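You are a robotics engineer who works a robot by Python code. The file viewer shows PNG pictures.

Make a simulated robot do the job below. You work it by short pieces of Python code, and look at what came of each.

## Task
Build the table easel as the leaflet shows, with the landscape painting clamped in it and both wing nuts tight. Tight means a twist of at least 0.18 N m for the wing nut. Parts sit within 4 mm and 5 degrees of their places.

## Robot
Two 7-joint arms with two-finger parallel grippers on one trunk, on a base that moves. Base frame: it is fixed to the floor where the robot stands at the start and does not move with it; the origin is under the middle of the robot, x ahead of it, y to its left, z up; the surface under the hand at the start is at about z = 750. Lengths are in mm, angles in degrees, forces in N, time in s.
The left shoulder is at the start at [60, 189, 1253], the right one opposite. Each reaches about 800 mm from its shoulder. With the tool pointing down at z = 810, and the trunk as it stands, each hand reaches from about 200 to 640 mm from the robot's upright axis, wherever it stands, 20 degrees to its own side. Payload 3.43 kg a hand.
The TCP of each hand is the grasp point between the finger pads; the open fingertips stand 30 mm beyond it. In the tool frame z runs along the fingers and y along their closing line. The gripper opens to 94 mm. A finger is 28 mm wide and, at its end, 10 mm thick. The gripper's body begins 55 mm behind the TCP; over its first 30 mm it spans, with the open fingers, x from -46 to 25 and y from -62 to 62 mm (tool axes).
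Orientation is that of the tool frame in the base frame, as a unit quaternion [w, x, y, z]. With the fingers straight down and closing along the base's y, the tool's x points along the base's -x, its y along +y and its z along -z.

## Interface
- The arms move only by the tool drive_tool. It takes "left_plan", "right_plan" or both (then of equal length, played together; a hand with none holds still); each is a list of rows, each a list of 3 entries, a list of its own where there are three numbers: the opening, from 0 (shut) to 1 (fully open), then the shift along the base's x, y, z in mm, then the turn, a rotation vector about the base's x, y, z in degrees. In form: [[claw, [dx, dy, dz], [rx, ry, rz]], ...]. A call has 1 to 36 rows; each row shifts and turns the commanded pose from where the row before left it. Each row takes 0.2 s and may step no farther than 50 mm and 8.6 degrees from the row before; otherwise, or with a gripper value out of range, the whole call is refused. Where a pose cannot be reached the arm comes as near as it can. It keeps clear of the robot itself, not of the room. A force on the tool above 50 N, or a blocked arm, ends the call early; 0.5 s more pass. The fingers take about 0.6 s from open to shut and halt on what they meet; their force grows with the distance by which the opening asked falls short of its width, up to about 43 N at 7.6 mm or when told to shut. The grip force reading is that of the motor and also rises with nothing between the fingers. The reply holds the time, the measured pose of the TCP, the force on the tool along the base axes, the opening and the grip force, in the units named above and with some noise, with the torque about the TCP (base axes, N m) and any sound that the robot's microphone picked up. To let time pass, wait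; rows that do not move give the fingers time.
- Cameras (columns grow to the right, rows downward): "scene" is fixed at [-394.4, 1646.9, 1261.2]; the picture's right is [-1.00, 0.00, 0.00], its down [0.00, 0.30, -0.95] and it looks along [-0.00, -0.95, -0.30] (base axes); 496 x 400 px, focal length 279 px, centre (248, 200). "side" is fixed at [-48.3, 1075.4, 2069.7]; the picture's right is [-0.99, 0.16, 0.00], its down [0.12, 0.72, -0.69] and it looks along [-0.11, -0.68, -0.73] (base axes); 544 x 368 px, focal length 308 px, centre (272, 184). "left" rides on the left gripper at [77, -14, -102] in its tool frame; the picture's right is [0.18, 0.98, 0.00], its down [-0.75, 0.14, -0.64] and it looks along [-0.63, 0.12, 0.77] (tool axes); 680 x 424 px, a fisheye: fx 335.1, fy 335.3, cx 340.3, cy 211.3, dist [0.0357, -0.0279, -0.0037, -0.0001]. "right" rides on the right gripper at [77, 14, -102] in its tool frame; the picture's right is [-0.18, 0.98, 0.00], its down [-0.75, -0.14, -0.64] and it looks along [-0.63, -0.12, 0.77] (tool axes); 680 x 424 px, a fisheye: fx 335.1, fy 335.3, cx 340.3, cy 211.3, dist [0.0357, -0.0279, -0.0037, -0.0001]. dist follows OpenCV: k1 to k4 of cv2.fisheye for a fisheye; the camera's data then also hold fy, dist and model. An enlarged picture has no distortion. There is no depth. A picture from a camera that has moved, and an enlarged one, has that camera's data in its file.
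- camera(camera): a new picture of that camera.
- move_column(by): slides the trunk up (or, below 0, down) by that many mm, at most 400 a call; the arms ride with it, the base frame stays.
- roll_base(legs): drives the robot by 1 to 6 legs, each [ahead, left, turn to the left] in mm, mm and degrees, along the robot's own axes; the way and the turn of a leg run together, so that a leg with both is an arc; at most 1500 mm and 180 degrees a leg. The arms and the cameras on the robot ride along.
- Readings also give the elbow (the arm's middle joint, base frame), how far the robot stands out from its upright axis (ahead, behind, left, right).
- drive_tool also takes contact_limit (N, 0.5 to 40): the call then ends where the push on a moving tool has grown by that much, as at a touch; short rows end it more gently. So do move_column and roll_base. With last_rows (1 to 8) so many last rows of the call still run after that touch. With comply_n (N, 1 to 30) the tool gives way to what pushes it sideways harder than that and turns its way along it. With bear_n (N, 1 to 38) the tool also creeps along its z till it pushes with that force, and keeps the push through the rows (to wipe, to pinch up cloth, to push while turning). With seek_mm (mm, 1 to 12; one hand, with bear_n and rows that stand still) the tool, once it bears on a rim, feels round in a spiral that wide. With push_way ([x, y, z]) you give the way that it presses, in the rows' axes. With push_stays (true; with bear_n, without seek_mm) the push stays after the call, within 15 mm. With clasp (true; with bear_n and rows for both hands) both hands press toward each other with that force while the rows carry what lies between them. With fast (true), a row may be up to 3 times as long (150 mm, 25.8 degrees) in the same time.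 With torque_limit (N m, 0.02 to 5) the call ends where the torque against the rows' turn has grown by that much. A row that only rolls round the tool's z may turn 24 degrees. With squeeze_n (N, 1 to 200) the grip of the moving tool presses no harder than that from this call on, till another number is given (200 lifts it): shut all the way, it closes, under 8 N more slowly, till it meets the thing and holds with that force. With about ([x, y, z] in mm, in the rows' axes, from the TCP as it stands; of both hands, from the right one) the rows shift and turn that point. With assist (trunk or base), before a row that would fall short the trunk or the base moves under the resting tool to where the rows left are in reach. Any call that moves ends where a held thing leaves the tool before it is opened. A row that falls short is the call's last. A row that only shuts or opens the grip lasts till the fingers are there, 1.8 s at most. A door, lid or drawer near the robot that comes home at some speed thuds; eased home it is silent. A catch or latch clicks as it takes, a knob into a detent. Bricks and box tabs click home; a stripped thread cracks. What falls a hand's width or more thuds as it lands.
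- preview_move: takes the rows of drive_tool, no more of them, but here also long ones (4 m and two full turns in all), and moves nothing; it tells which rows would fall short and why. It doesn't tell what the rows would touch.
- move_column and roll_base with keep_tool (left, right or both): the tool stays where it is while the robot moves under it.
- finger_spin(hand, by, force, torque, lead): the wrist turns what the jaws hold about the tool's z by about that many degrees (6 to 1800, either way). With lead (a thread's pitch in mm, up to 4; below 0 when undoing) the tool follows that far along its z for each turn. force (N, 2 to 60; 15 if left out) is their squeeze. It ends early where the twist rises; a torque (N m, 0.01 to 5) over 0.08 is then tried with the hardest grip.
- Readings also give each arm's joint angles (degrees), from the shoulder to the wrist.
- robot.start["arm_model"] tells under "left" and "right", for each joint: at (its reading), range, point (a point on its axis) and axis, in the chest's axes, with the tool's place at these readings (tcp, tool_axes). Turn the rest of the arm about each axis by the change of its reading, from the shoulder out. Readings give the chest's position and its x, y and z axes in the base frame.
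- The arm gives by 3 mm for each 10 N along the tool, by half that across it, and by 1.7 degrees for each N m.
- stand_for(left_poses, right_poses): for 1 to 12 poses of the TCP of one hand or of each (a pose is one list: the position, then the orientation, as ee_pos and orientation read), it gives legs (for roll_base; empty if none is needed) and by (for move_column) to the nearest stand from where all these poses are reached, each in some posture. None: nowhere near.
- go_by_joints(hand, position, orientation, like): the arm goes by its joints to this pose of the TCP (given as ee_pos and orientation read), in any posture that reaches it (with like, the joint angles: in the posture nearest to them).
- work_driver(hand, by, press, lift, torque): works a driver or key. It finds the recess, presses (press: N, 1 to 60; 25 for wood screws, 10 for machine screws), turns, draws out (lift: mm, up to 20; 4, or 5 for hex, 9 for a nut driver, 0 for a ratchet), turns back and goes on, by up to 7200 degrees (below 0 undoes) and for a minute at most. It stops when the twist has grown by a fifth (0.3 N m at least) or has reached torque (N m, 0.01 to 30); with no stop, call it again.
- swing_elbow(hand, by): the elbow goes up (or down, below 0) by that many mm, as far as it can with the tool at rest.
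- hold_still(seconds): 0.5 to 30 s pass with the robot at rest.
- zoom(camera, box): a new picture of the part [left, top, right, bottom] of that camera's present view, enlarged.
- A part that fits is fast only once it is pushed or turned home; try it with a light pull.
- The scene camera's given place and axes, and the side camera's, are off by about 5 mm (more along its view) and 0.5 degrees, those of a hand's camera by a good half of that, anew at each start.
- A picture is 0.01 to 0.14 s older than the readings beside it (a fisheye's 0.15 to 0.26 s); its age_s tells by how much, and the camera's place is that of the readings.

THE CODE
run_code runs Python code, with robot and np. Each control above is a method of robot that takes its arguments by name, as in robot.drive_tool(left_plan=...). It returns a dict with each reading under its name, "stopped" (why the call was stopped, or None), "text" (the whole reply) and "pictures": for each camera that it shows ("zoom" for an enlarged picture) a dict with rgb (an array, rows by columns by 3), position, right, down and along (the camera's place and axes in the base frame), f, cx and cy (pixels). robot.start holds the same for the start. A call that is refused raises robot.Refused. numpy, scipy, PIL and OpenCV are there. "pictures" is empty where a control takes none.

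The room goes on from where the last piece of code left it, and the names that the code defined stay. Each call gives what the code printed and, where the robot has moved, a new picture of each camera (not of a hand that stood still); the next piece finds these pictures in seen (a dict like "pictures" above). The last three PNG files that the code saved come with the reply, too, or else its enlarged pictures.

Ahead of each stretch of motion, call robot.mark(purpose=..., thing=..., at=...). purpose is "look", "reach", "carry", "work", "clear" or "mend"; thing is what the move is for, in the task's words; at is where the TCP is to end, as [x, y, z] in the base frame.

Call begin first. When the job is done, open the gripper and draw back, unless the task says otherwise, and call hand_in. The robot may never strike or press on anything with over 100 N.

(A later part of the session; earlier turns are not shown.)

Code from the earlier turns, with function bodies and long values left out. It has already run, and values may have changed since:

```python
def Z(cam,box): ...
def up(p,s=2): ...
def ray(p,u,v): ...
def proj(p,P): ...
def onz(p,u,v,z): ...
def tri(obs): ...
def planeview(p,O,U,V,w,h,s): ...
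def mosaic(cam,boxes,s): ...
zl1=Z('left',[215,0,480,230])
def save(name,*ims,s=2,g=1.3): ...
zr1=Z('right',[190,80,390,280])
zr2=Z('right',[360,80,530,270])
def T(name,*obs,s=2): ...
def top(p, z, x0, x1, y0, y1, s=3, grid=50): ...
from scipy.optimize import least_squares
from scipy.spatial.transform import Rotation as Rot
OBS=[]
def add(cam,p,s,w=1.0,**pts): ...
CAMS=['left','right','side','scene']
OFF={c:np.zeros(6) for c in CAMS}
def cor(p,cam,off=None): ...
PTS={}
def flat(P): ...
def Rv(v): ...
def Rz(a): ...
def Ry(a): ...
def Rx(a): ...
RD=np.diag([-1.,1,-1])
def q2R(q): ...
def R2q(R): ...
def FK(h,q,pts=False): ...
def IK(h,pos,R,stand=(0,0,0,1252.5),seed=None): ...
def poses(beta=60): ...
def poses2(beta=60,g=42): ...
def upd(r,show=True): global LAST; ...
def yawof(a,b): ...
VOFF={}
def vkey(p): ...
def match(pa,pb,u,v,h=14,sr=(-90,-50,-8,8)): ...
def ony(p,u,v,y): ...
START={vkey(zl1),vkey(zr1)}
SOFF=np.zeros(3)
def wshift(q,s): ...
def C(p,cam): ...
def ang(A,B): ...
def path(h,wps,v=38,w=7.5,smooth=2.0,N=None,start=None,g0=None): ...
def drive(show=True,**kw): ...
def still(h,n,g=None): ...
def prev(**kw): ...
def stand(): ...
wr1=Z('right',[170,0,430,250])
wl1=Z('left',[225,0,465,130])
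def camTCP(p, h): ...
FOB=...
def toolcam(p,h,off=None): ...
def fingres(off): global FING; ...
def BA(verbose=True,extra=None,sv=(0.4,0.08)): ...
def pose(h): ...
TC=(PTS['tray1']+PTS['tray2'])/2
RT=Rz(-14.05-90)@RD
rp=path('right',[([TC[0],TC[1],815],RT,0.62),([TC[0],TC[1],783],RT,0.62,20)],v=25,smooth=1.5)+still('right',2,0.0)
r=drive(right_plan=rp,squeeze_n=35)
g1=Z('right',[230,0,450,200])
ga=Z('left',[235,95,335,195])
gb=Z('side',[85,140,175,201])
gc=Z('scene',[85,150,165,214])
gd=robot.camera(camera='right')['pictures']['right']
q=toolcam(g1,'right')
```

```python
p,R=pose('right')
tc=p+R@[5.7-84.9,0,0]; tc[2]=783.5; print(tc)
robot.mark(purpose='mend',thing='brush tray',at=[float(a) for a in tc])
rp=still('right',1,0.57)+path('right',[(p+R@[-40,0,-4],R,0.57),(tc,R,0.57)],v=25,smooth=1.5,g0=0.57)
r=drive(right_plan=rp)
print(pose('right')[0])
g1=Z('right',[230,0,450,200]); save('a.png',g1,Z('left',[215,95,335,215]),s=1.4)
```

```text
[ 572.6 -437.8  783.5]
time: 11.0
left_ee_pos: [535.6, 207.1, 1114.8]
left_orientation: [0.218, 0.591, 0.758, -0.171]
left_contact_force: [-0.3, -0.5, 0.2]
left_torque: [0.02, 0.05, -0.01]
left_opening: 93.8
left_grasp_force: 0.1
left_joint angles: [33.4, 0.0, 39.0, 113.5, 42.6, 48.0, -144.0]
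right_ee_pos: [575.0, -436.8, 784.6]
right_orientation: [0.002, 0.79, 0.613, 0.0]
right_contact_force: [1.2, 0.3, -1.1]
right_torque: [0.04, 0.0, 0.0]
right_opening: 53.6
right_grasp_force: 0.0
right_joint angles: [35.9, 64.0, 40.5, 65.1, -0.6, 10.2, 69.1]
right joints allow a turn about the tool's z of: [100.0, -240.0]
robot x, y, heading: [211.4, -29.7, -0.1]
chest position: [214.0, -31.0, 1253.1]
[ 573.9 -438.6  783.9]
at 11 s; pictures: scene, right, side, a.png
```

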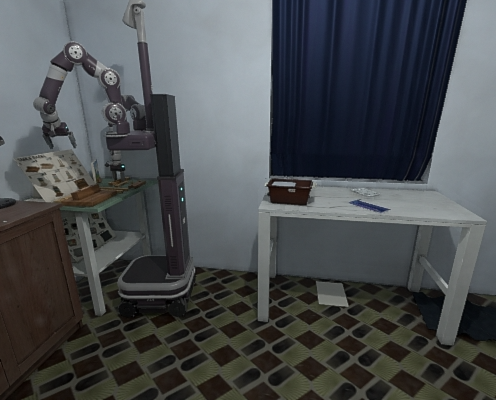

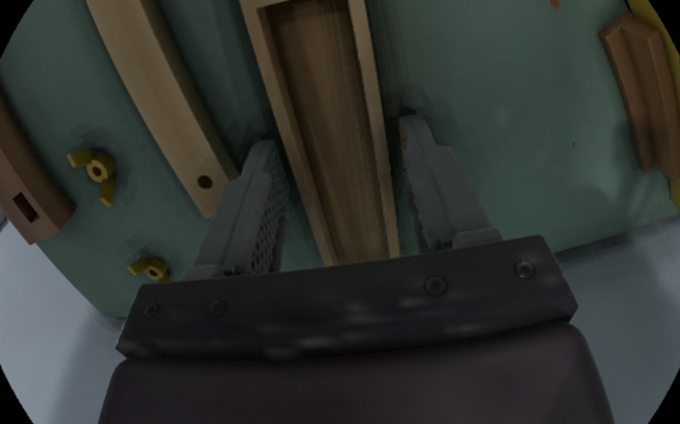

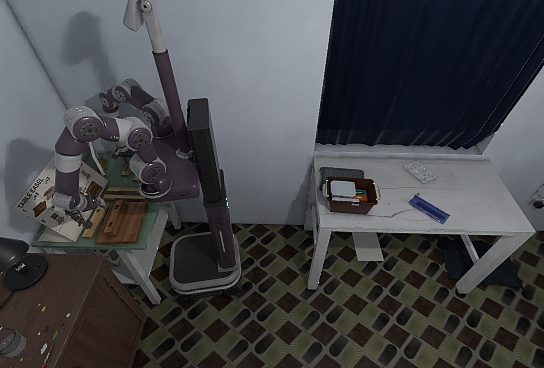

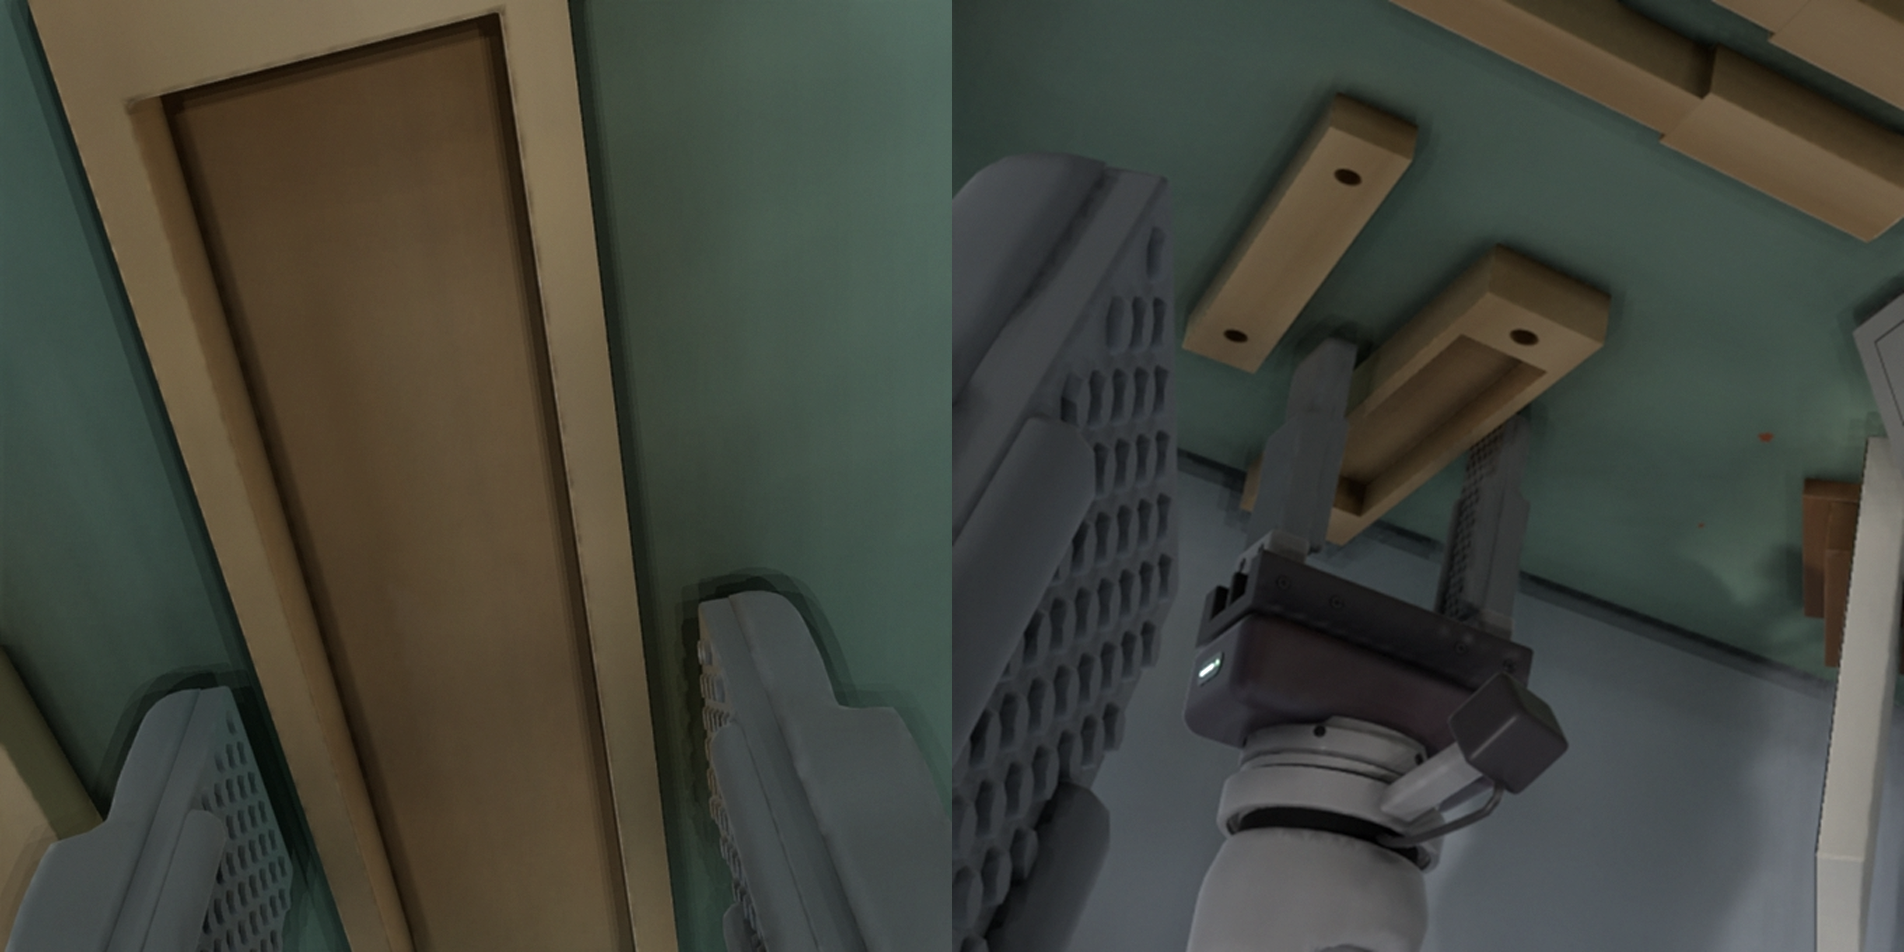

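```python
robot.mark(purpose='reach',thing='brush tray',at=[float(a) for a in tc])
r=drive(right_plan=still('right',1,0.0),squeeze_n=30)
print(pose('right')[0])
g1=Z('right',[60,0,460,140]); g2=Z('right',[20,120,200,300]); save('a.png',g1); save('b.png',g2)
```

```text
time: 11.8
left_ee_pos: [535.7, 207.1, 1114.8]
left_orientation: [0.218, 0.591, 0.758, -0.171]
left_contact_force: [-0.2, 0.5, -0.7]
left_mean force: [-0.18, -0.18, 0.04]
left_torque: [0.0, 0.0, 0.01]
left_opening: 93.8
left_grasp_force: 0.0
left_joint angles: [33.4, 0.0, 39.0, 113.5, 42.6, 48.0, -144.0]
right_ee_pos: [574.7, -435.9, 783.7]
right_orientation: [0.001, 0.79, 0.613, -0.001]
right_contact_force: [-0.5, -0.1, 0.0]
right_mean force: [0.35, -0.21, 0.18]
right_torque: [-0.05, -0.01, 0.0]
right_opening: 39.2
right_grasp_force: 27.2
right_joint angles: [35.8, 63.9, 40.5, 65.1, -0.9, 10.3, 69.4]
right joints allow a turn about the tool's z of: [100.0, -240.0]
robot x, y, heading: [211.4, -29.7, -0.1]
chest position: [214.1, -31.0, 1253.1]
[ 573.9 -437.7  783.9]
at 12 s; pictures: scene, right, side, a.png, b.png
```

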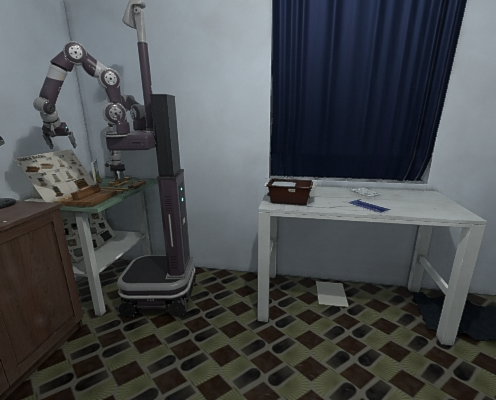

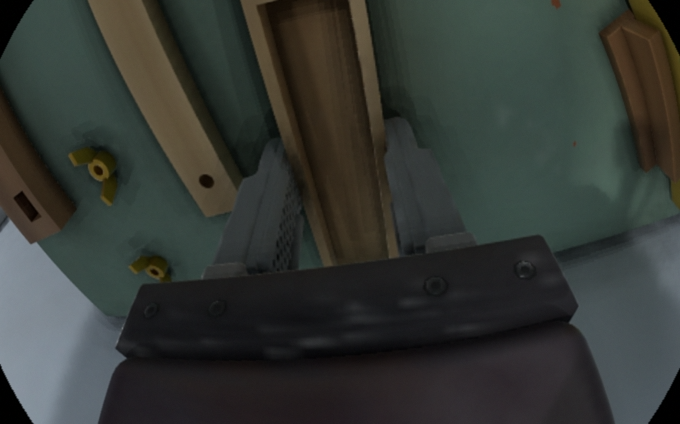

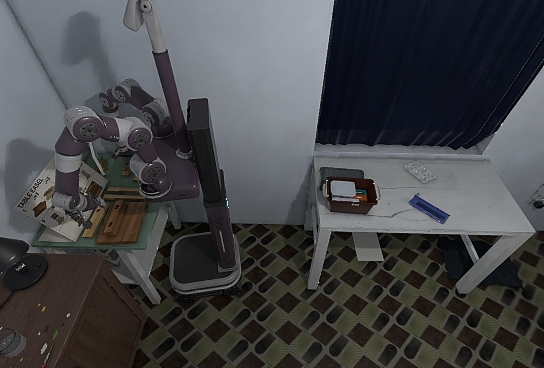

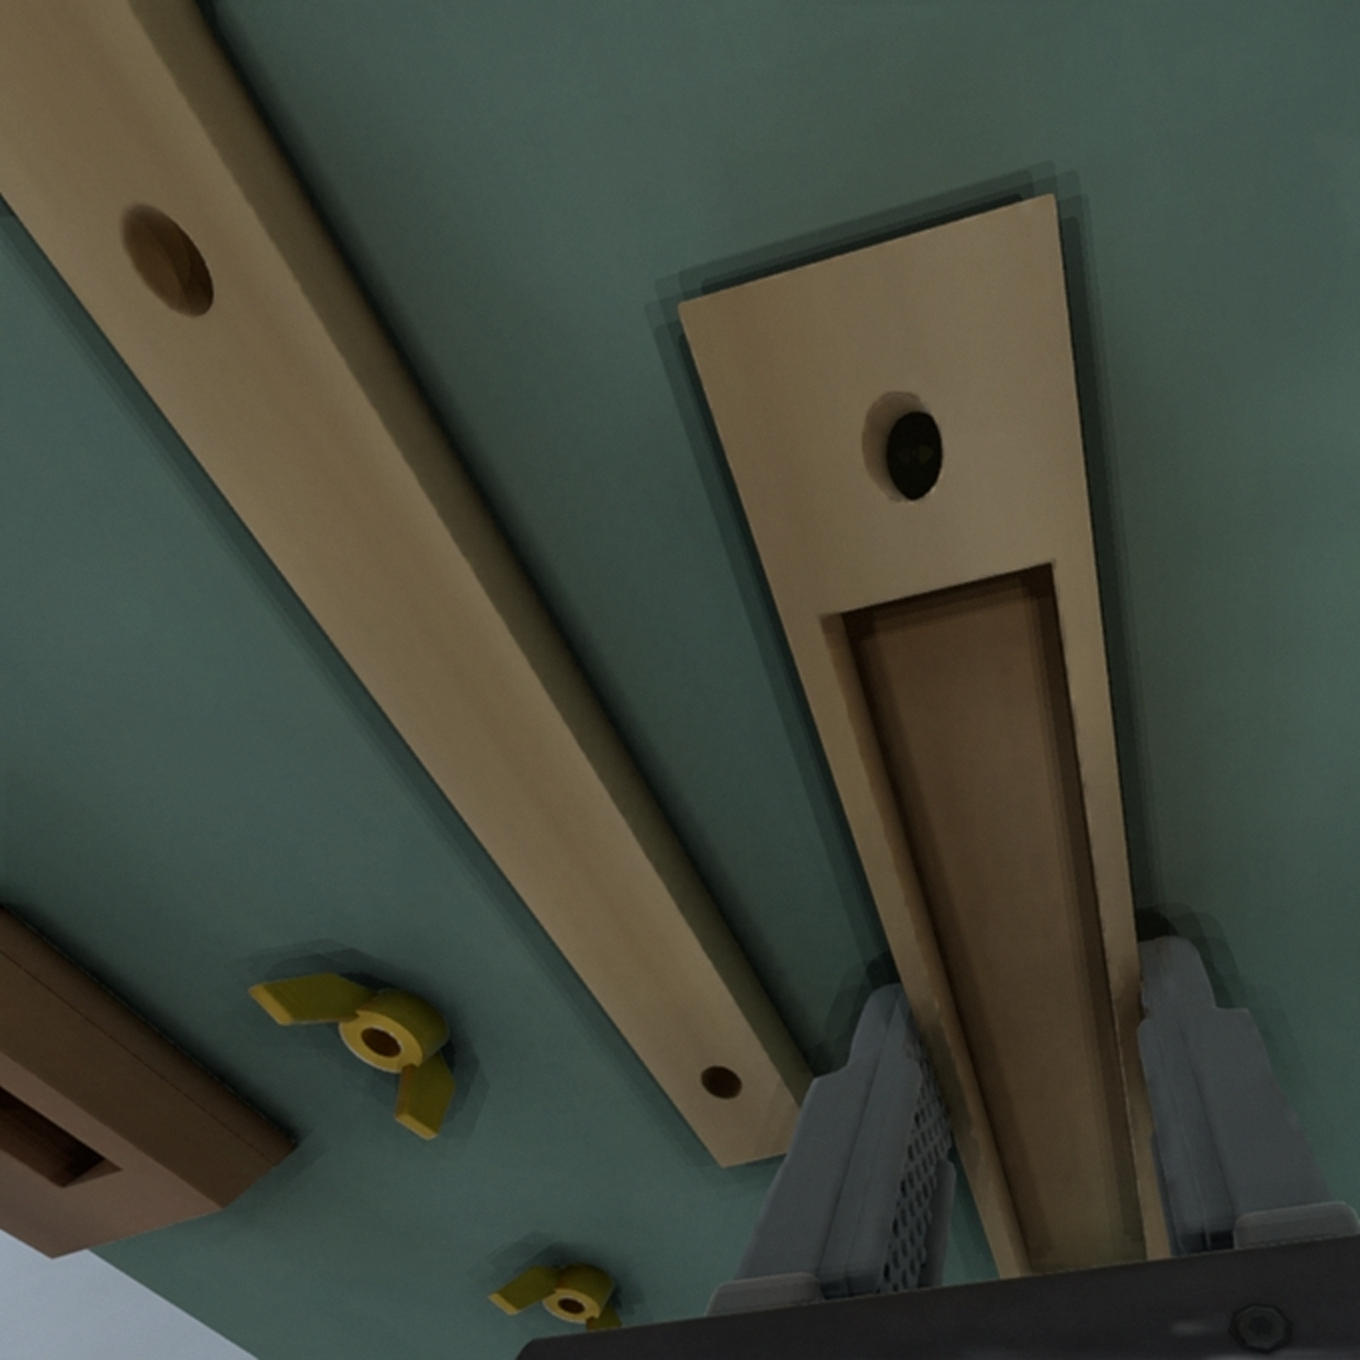

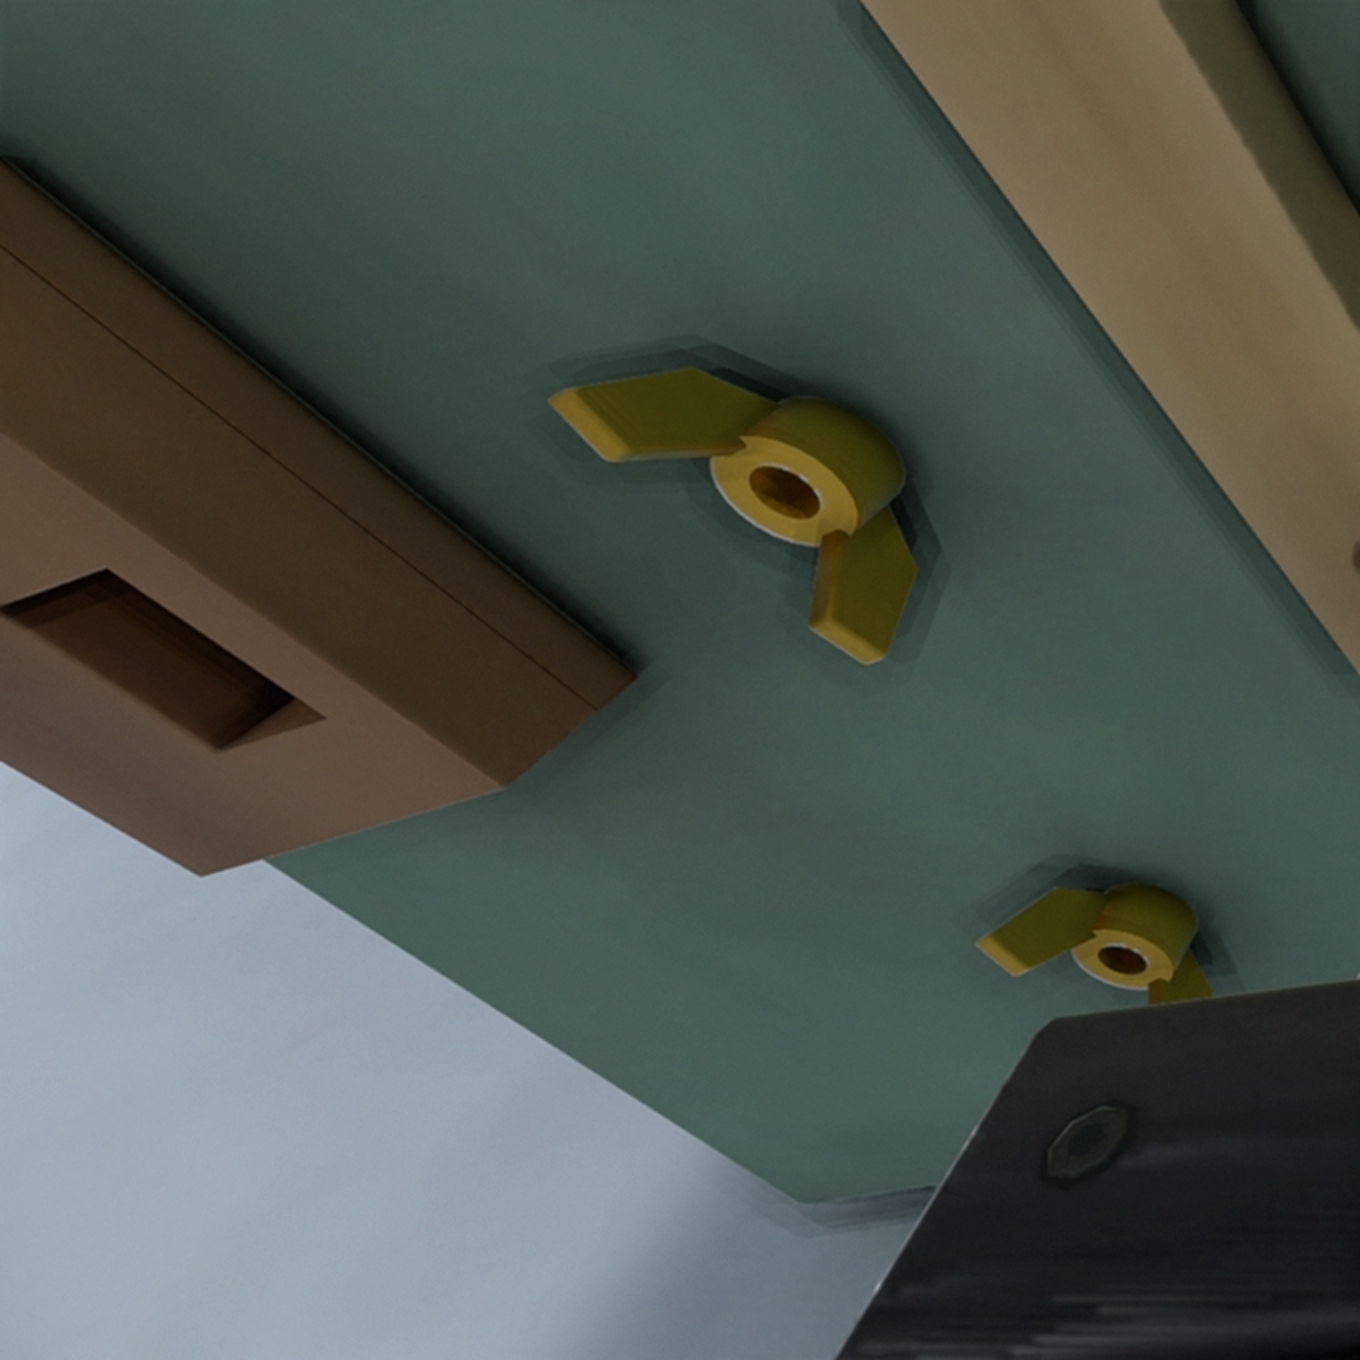

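```python
add('right',g2,2,nut1=(785,492),nut2=(1124,959),clBR=(507,787),clFR=(201,877),cRBR=(326,717),cRFR=(218,750),cRBL=(107,568))
add('right',g1,2,top2=(168,260),top1=(721,1082))
q=toolcam(g1,'right'); zt=pose('right')[0][2]-768
H=onz(q,902/2,446/2,zt); e=[onz(q,u/2,v/2,zt) for u,v in[(678,304),(1054,194),(1000,1277),(1170,1262)]]; print(H,e)
d=(e[0]+e[1])/2-(e[2]+e[3])/2; yaw_in=np.degrees(np.arctan2(d[1],d[0])); print(yaw_in)
PM=(PTS['peg1']+PTS['peg2'])/2; RT2=Rz(-6.47-90)@RD@Rz(-yaw_in)
ctr=H-Rz(yaw_in)@[84.9,0,0]; tgt=PM-RT2@[ctr[0],ctr[1],0]; tgt[2]=828; print(ctr,tgt)
p,R=pose('right')
rp=path('right',[(p+[-4,10,50],R,0,25),([500,-280,868],RT2,0),(tgt+[0,-50,35],RT2,0),(tgt,RT2,0,22)],v=42,smooth=2.5)
print(len(rp)); prev(right_plan=rp)
```

```text
[84.4 -0.2 15.9] [array([ 98.9, -19.7,  15.9]), array([98.9, 19.7, 15.9]), array([-55.8, -19.7,  15.9]), array([-58.1,  19.7,  15.9])]
0.010480102454223868
[-0.5 -0.2 15.9] [478.5  24.6 828. ]
18
every row is in reach
at 12 s; pictures: scene, side
```

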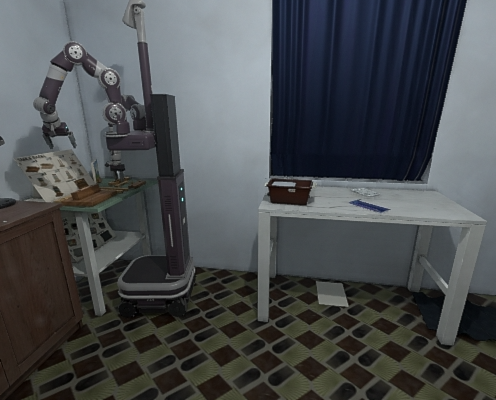

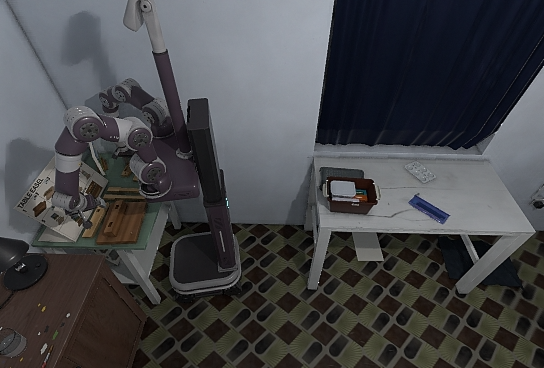

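```python
robot.mark(purpose='carry',thing='brush tray',at=[float(a) for a in tgt-[0,0,14]])
r=drive(right_plan=rp)
print(pose('right')[0],tgt,np.degrees(Rot.from_matrix(RT2@pose('right')[1].T).as_rotvec()))
h1=Z('right',[200,0,560,140]); h2=Z('left',[200,0,400,110]); save('a.png',h1); save('b.png',h2)
```

```text
time: 16.6
left_ee_pos: [536.7, 209.5, 1114.6]
left_orientation: [0.218, 0.591, 0.758, -0.171]
left_contact_force: [0.1, -1.1, -0.7]
left_torque: [0.01, -0.01, -0.03]
left_opening: 93.8
left_grasp_force: 0.0
left_joint angles: [33.3, 0.1, 39.0, 113.4, 42.6, 48.0, -143.9]
right_ee_pos: [480.0, 23.9, 827.4]
right_orientation: [0.004, 0.744, 0.668, -0.001]
right_contact_force: [-0.1, 0.0, -0.3]
right_torque: [-0.01, -0.03, 0.04]
right_opening: 39.2
right_grasp_force: 26.8
right_joint angles: [-50.0, 56.6, 34.0, 90.7, 20.1, -1.4, 126.1]
right joints allow a turn about the tool's z of: [190.0, -310.0]
robot x, y, heading: [211.4, -29.7, -0.1]
chest position: [214.1, -28.8, 1253.6]
[479.2  24.4 825.9] [478.5  24.6 828. ] [ 0.4  0.2 -0.3]
at 17 s; pictures: scene, right, side, a.png, b.png
```

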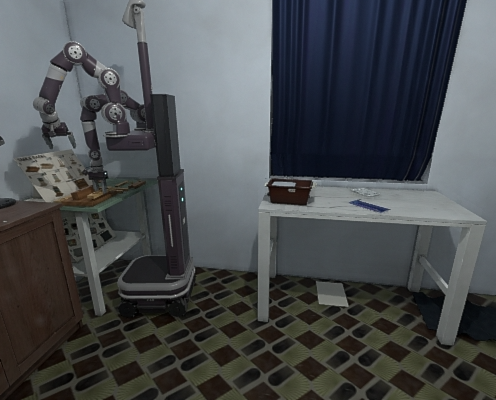

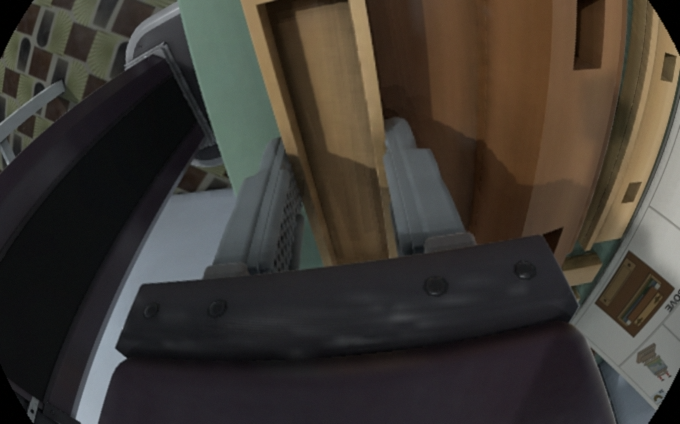

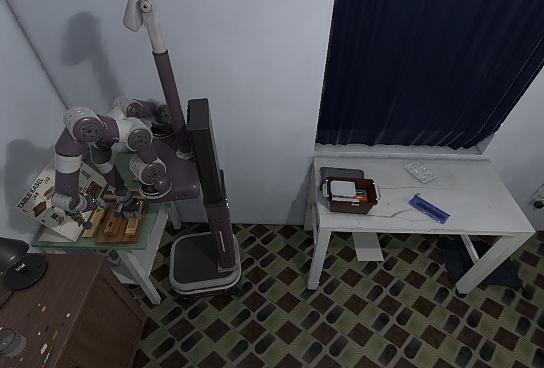

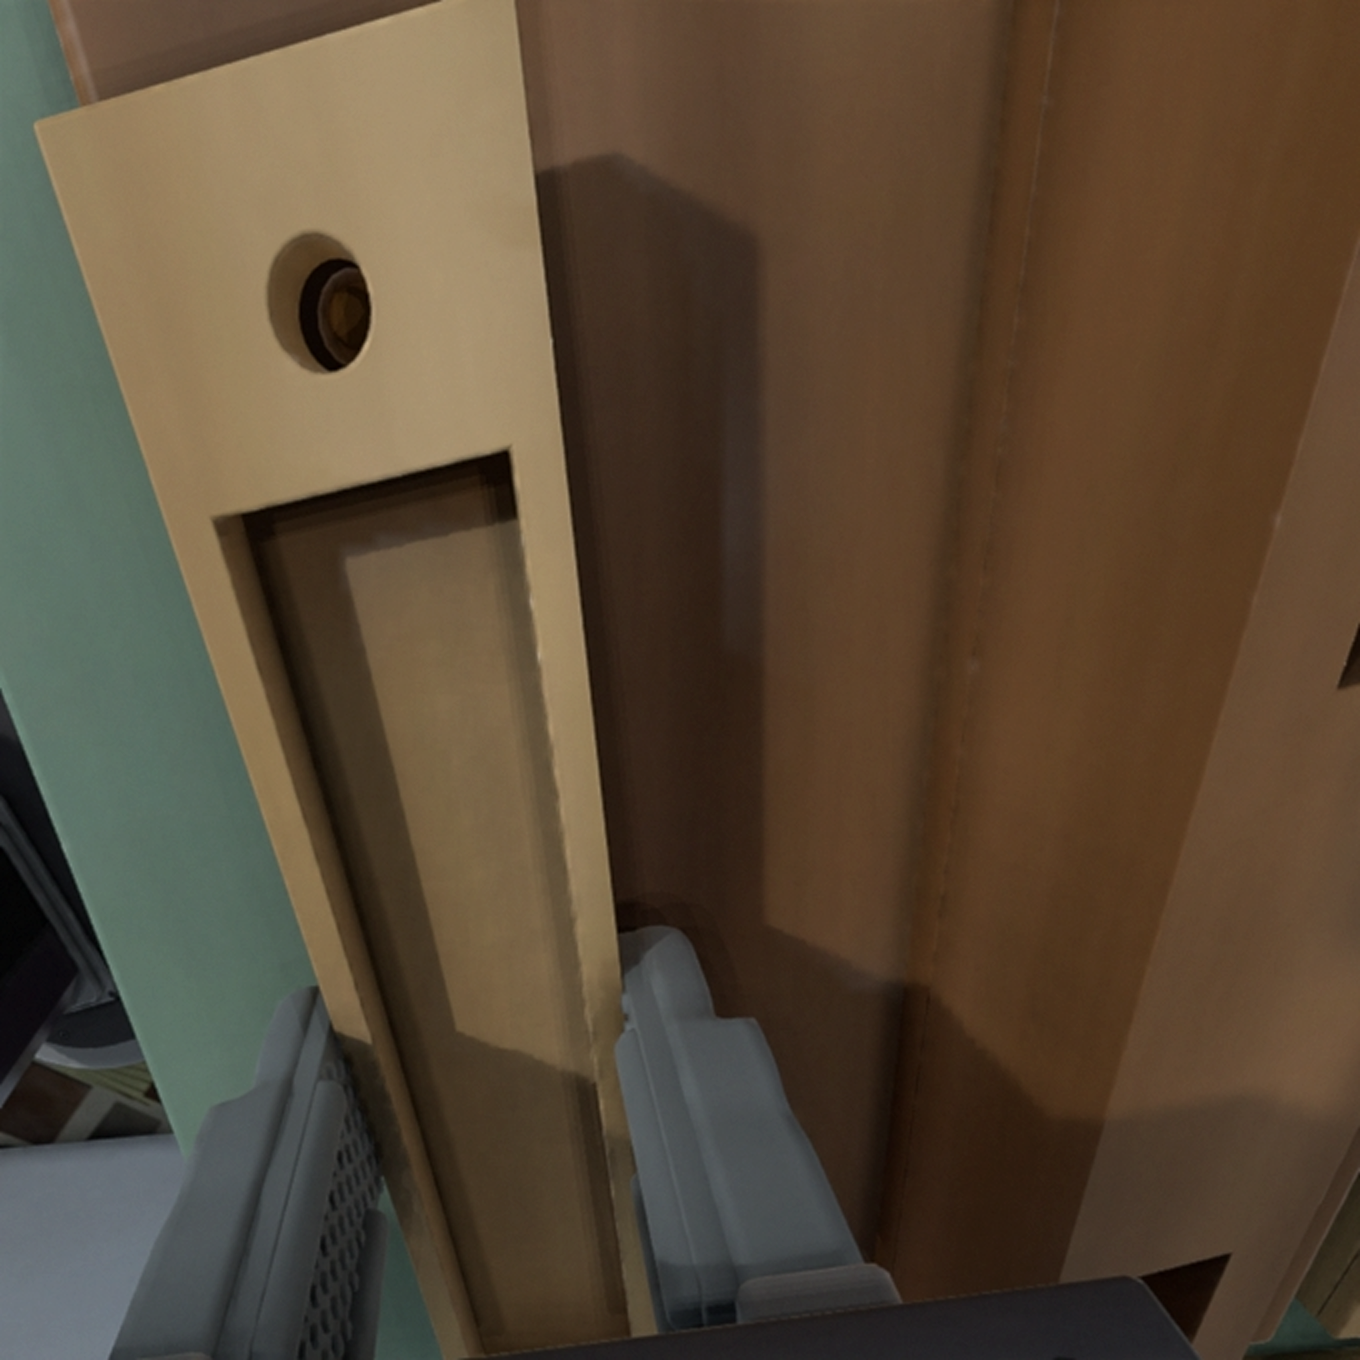

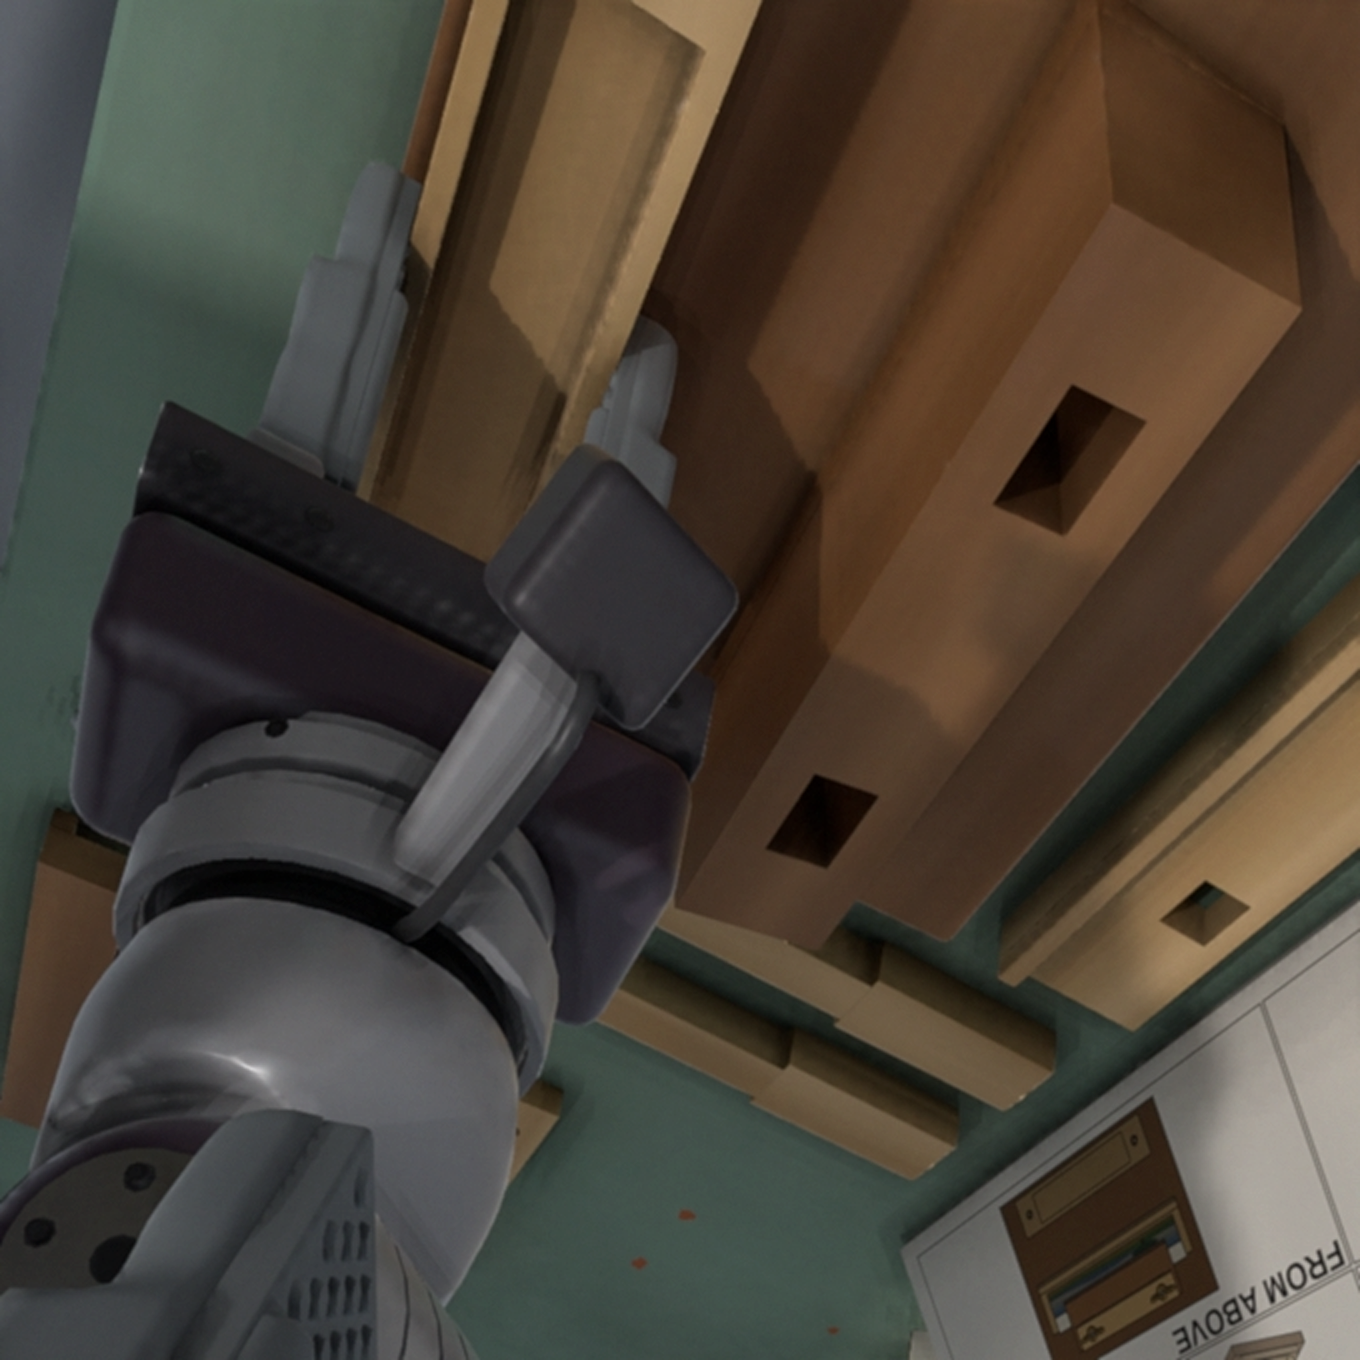

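```python
q=toolcam(h1,'right'); p,R=pose('right')
print('hole',onz(q,319/2,302/2,15.9),'peg',onz(q,351/2,317/2,15.9+18+2.5),'pred',R.T@(PTS['peg2']-p),R.T@(PTS['peg1']-p))
h3=Z('right',[500,0,679,280]); save('a.png',h3); save('b.png',h1['rgb'][90:220,100:230],s=6,g=2.5)
```

```text
hole [84.5 -0.1 15.9] peg [84.4  0.5 36.4] pred [84.7 -0.6 35.3] [-85.1  -1.5  36.9]
at 17 s; pictures: a.png, b.png
```

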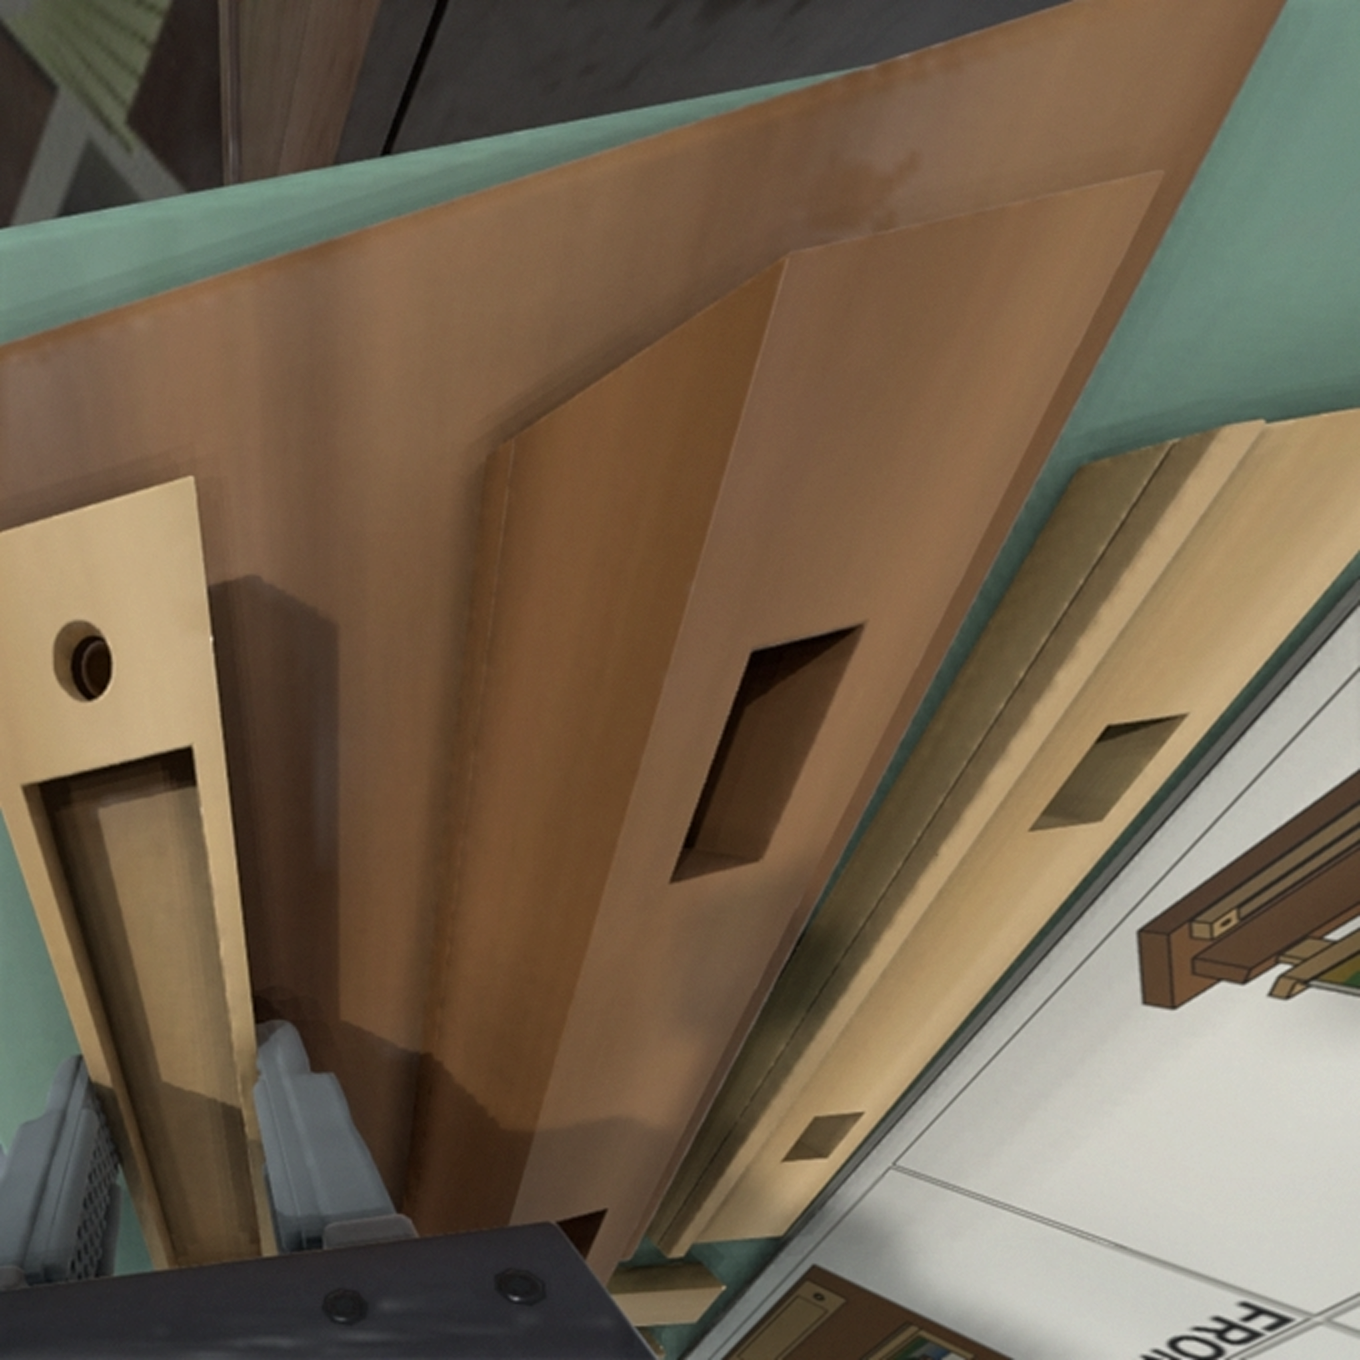

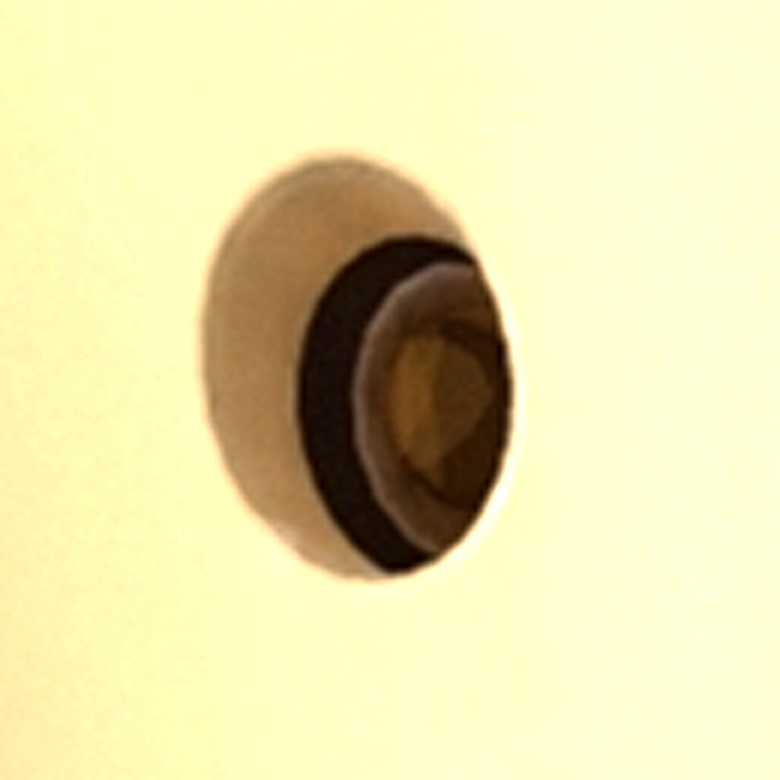

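```python
add('right',h3,2,blkFL=(789,253),blkBL=(1166,170),hLFL=(751,650),hLBL=(865,623),hLBR=(759,860),hLFR=(669,883),hRBL=(608,1209),lLFL=(1107,726),lLBL=(1187,714),lLBR=(1101,820),lLFR=(1028,830),lRFL=(815,1117),lRBL=(865,1111),lRBR=(828,1157),lRFR=(781,1162),blkFLb=(489,458))
add('left',wl1,2,blkFLb=(753,26))
robot.mark(purpose='carry',thing='brush tray',at=[479,24,814])
d=R@[0,0.4,0]
rp=[[0,[float(d[0]),float(d[1]),-1.5],[0.3,0.1,-0.3]]]+[[0,[0,0,-3.0],[0,0,0]] for i in range(6)]
r=drive(right_plan=rp,contact_limit=10)
print(r['stopped'],pose('right')[0])
h1=Z('right',[200,0,560,140]); save('a.png',h1,Z('scene',[70,180,130,228]),s=1.5)
```

```text
time: 18.6
left_ee_pos: [536.7, 209.6, 1114.6]
left_orientation: [0.218, 0.591, 0.758, -0.171]
left_contact_force: [-0.5, -0.9, 0.2]
left_torque: [-0.02, -0.01, -0.03]
left_opening: 93.8
left_grasp_force: 0.0
left_joint angles: [33.3, 0.0, 39.0, 113.4, 42.6, 48.0, -143.8]
right_ee_pos: [480.4, 25.4, 814.1]
right_orientation: [0.001, 0.746, 0.666, 0.002]
right_contact_force: [-0.1, 1.1, -0.7]
right_torque: [0.05, 0.02, 0.02]
right_opening: 39.2
right_grasp_force: 26.4
right_joint angles: [-49.7, 55.4, 41.1, 83.6, 19.3, -0.4, 127.1]
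right joints allow a turn about the tool's z of: [190.0, -360.0]
robot x, y, heading: [211.4, -29.7, -0.1]
chest position: [214.1, -28.7, 1253.4]
stopped in row 7 (right hand): the force on the tool changed by as much as was asked; the commanded pose now lies on the row's line, as far along as the tool got
stopped in row 7 (right hand): the force on the tool changed by as much as was asked; the commanded pose now lies on the row's line, as far along as the tool got [479.9  24.8 813.1]
at 19 s; pictures: scene, right, side, a.png
```

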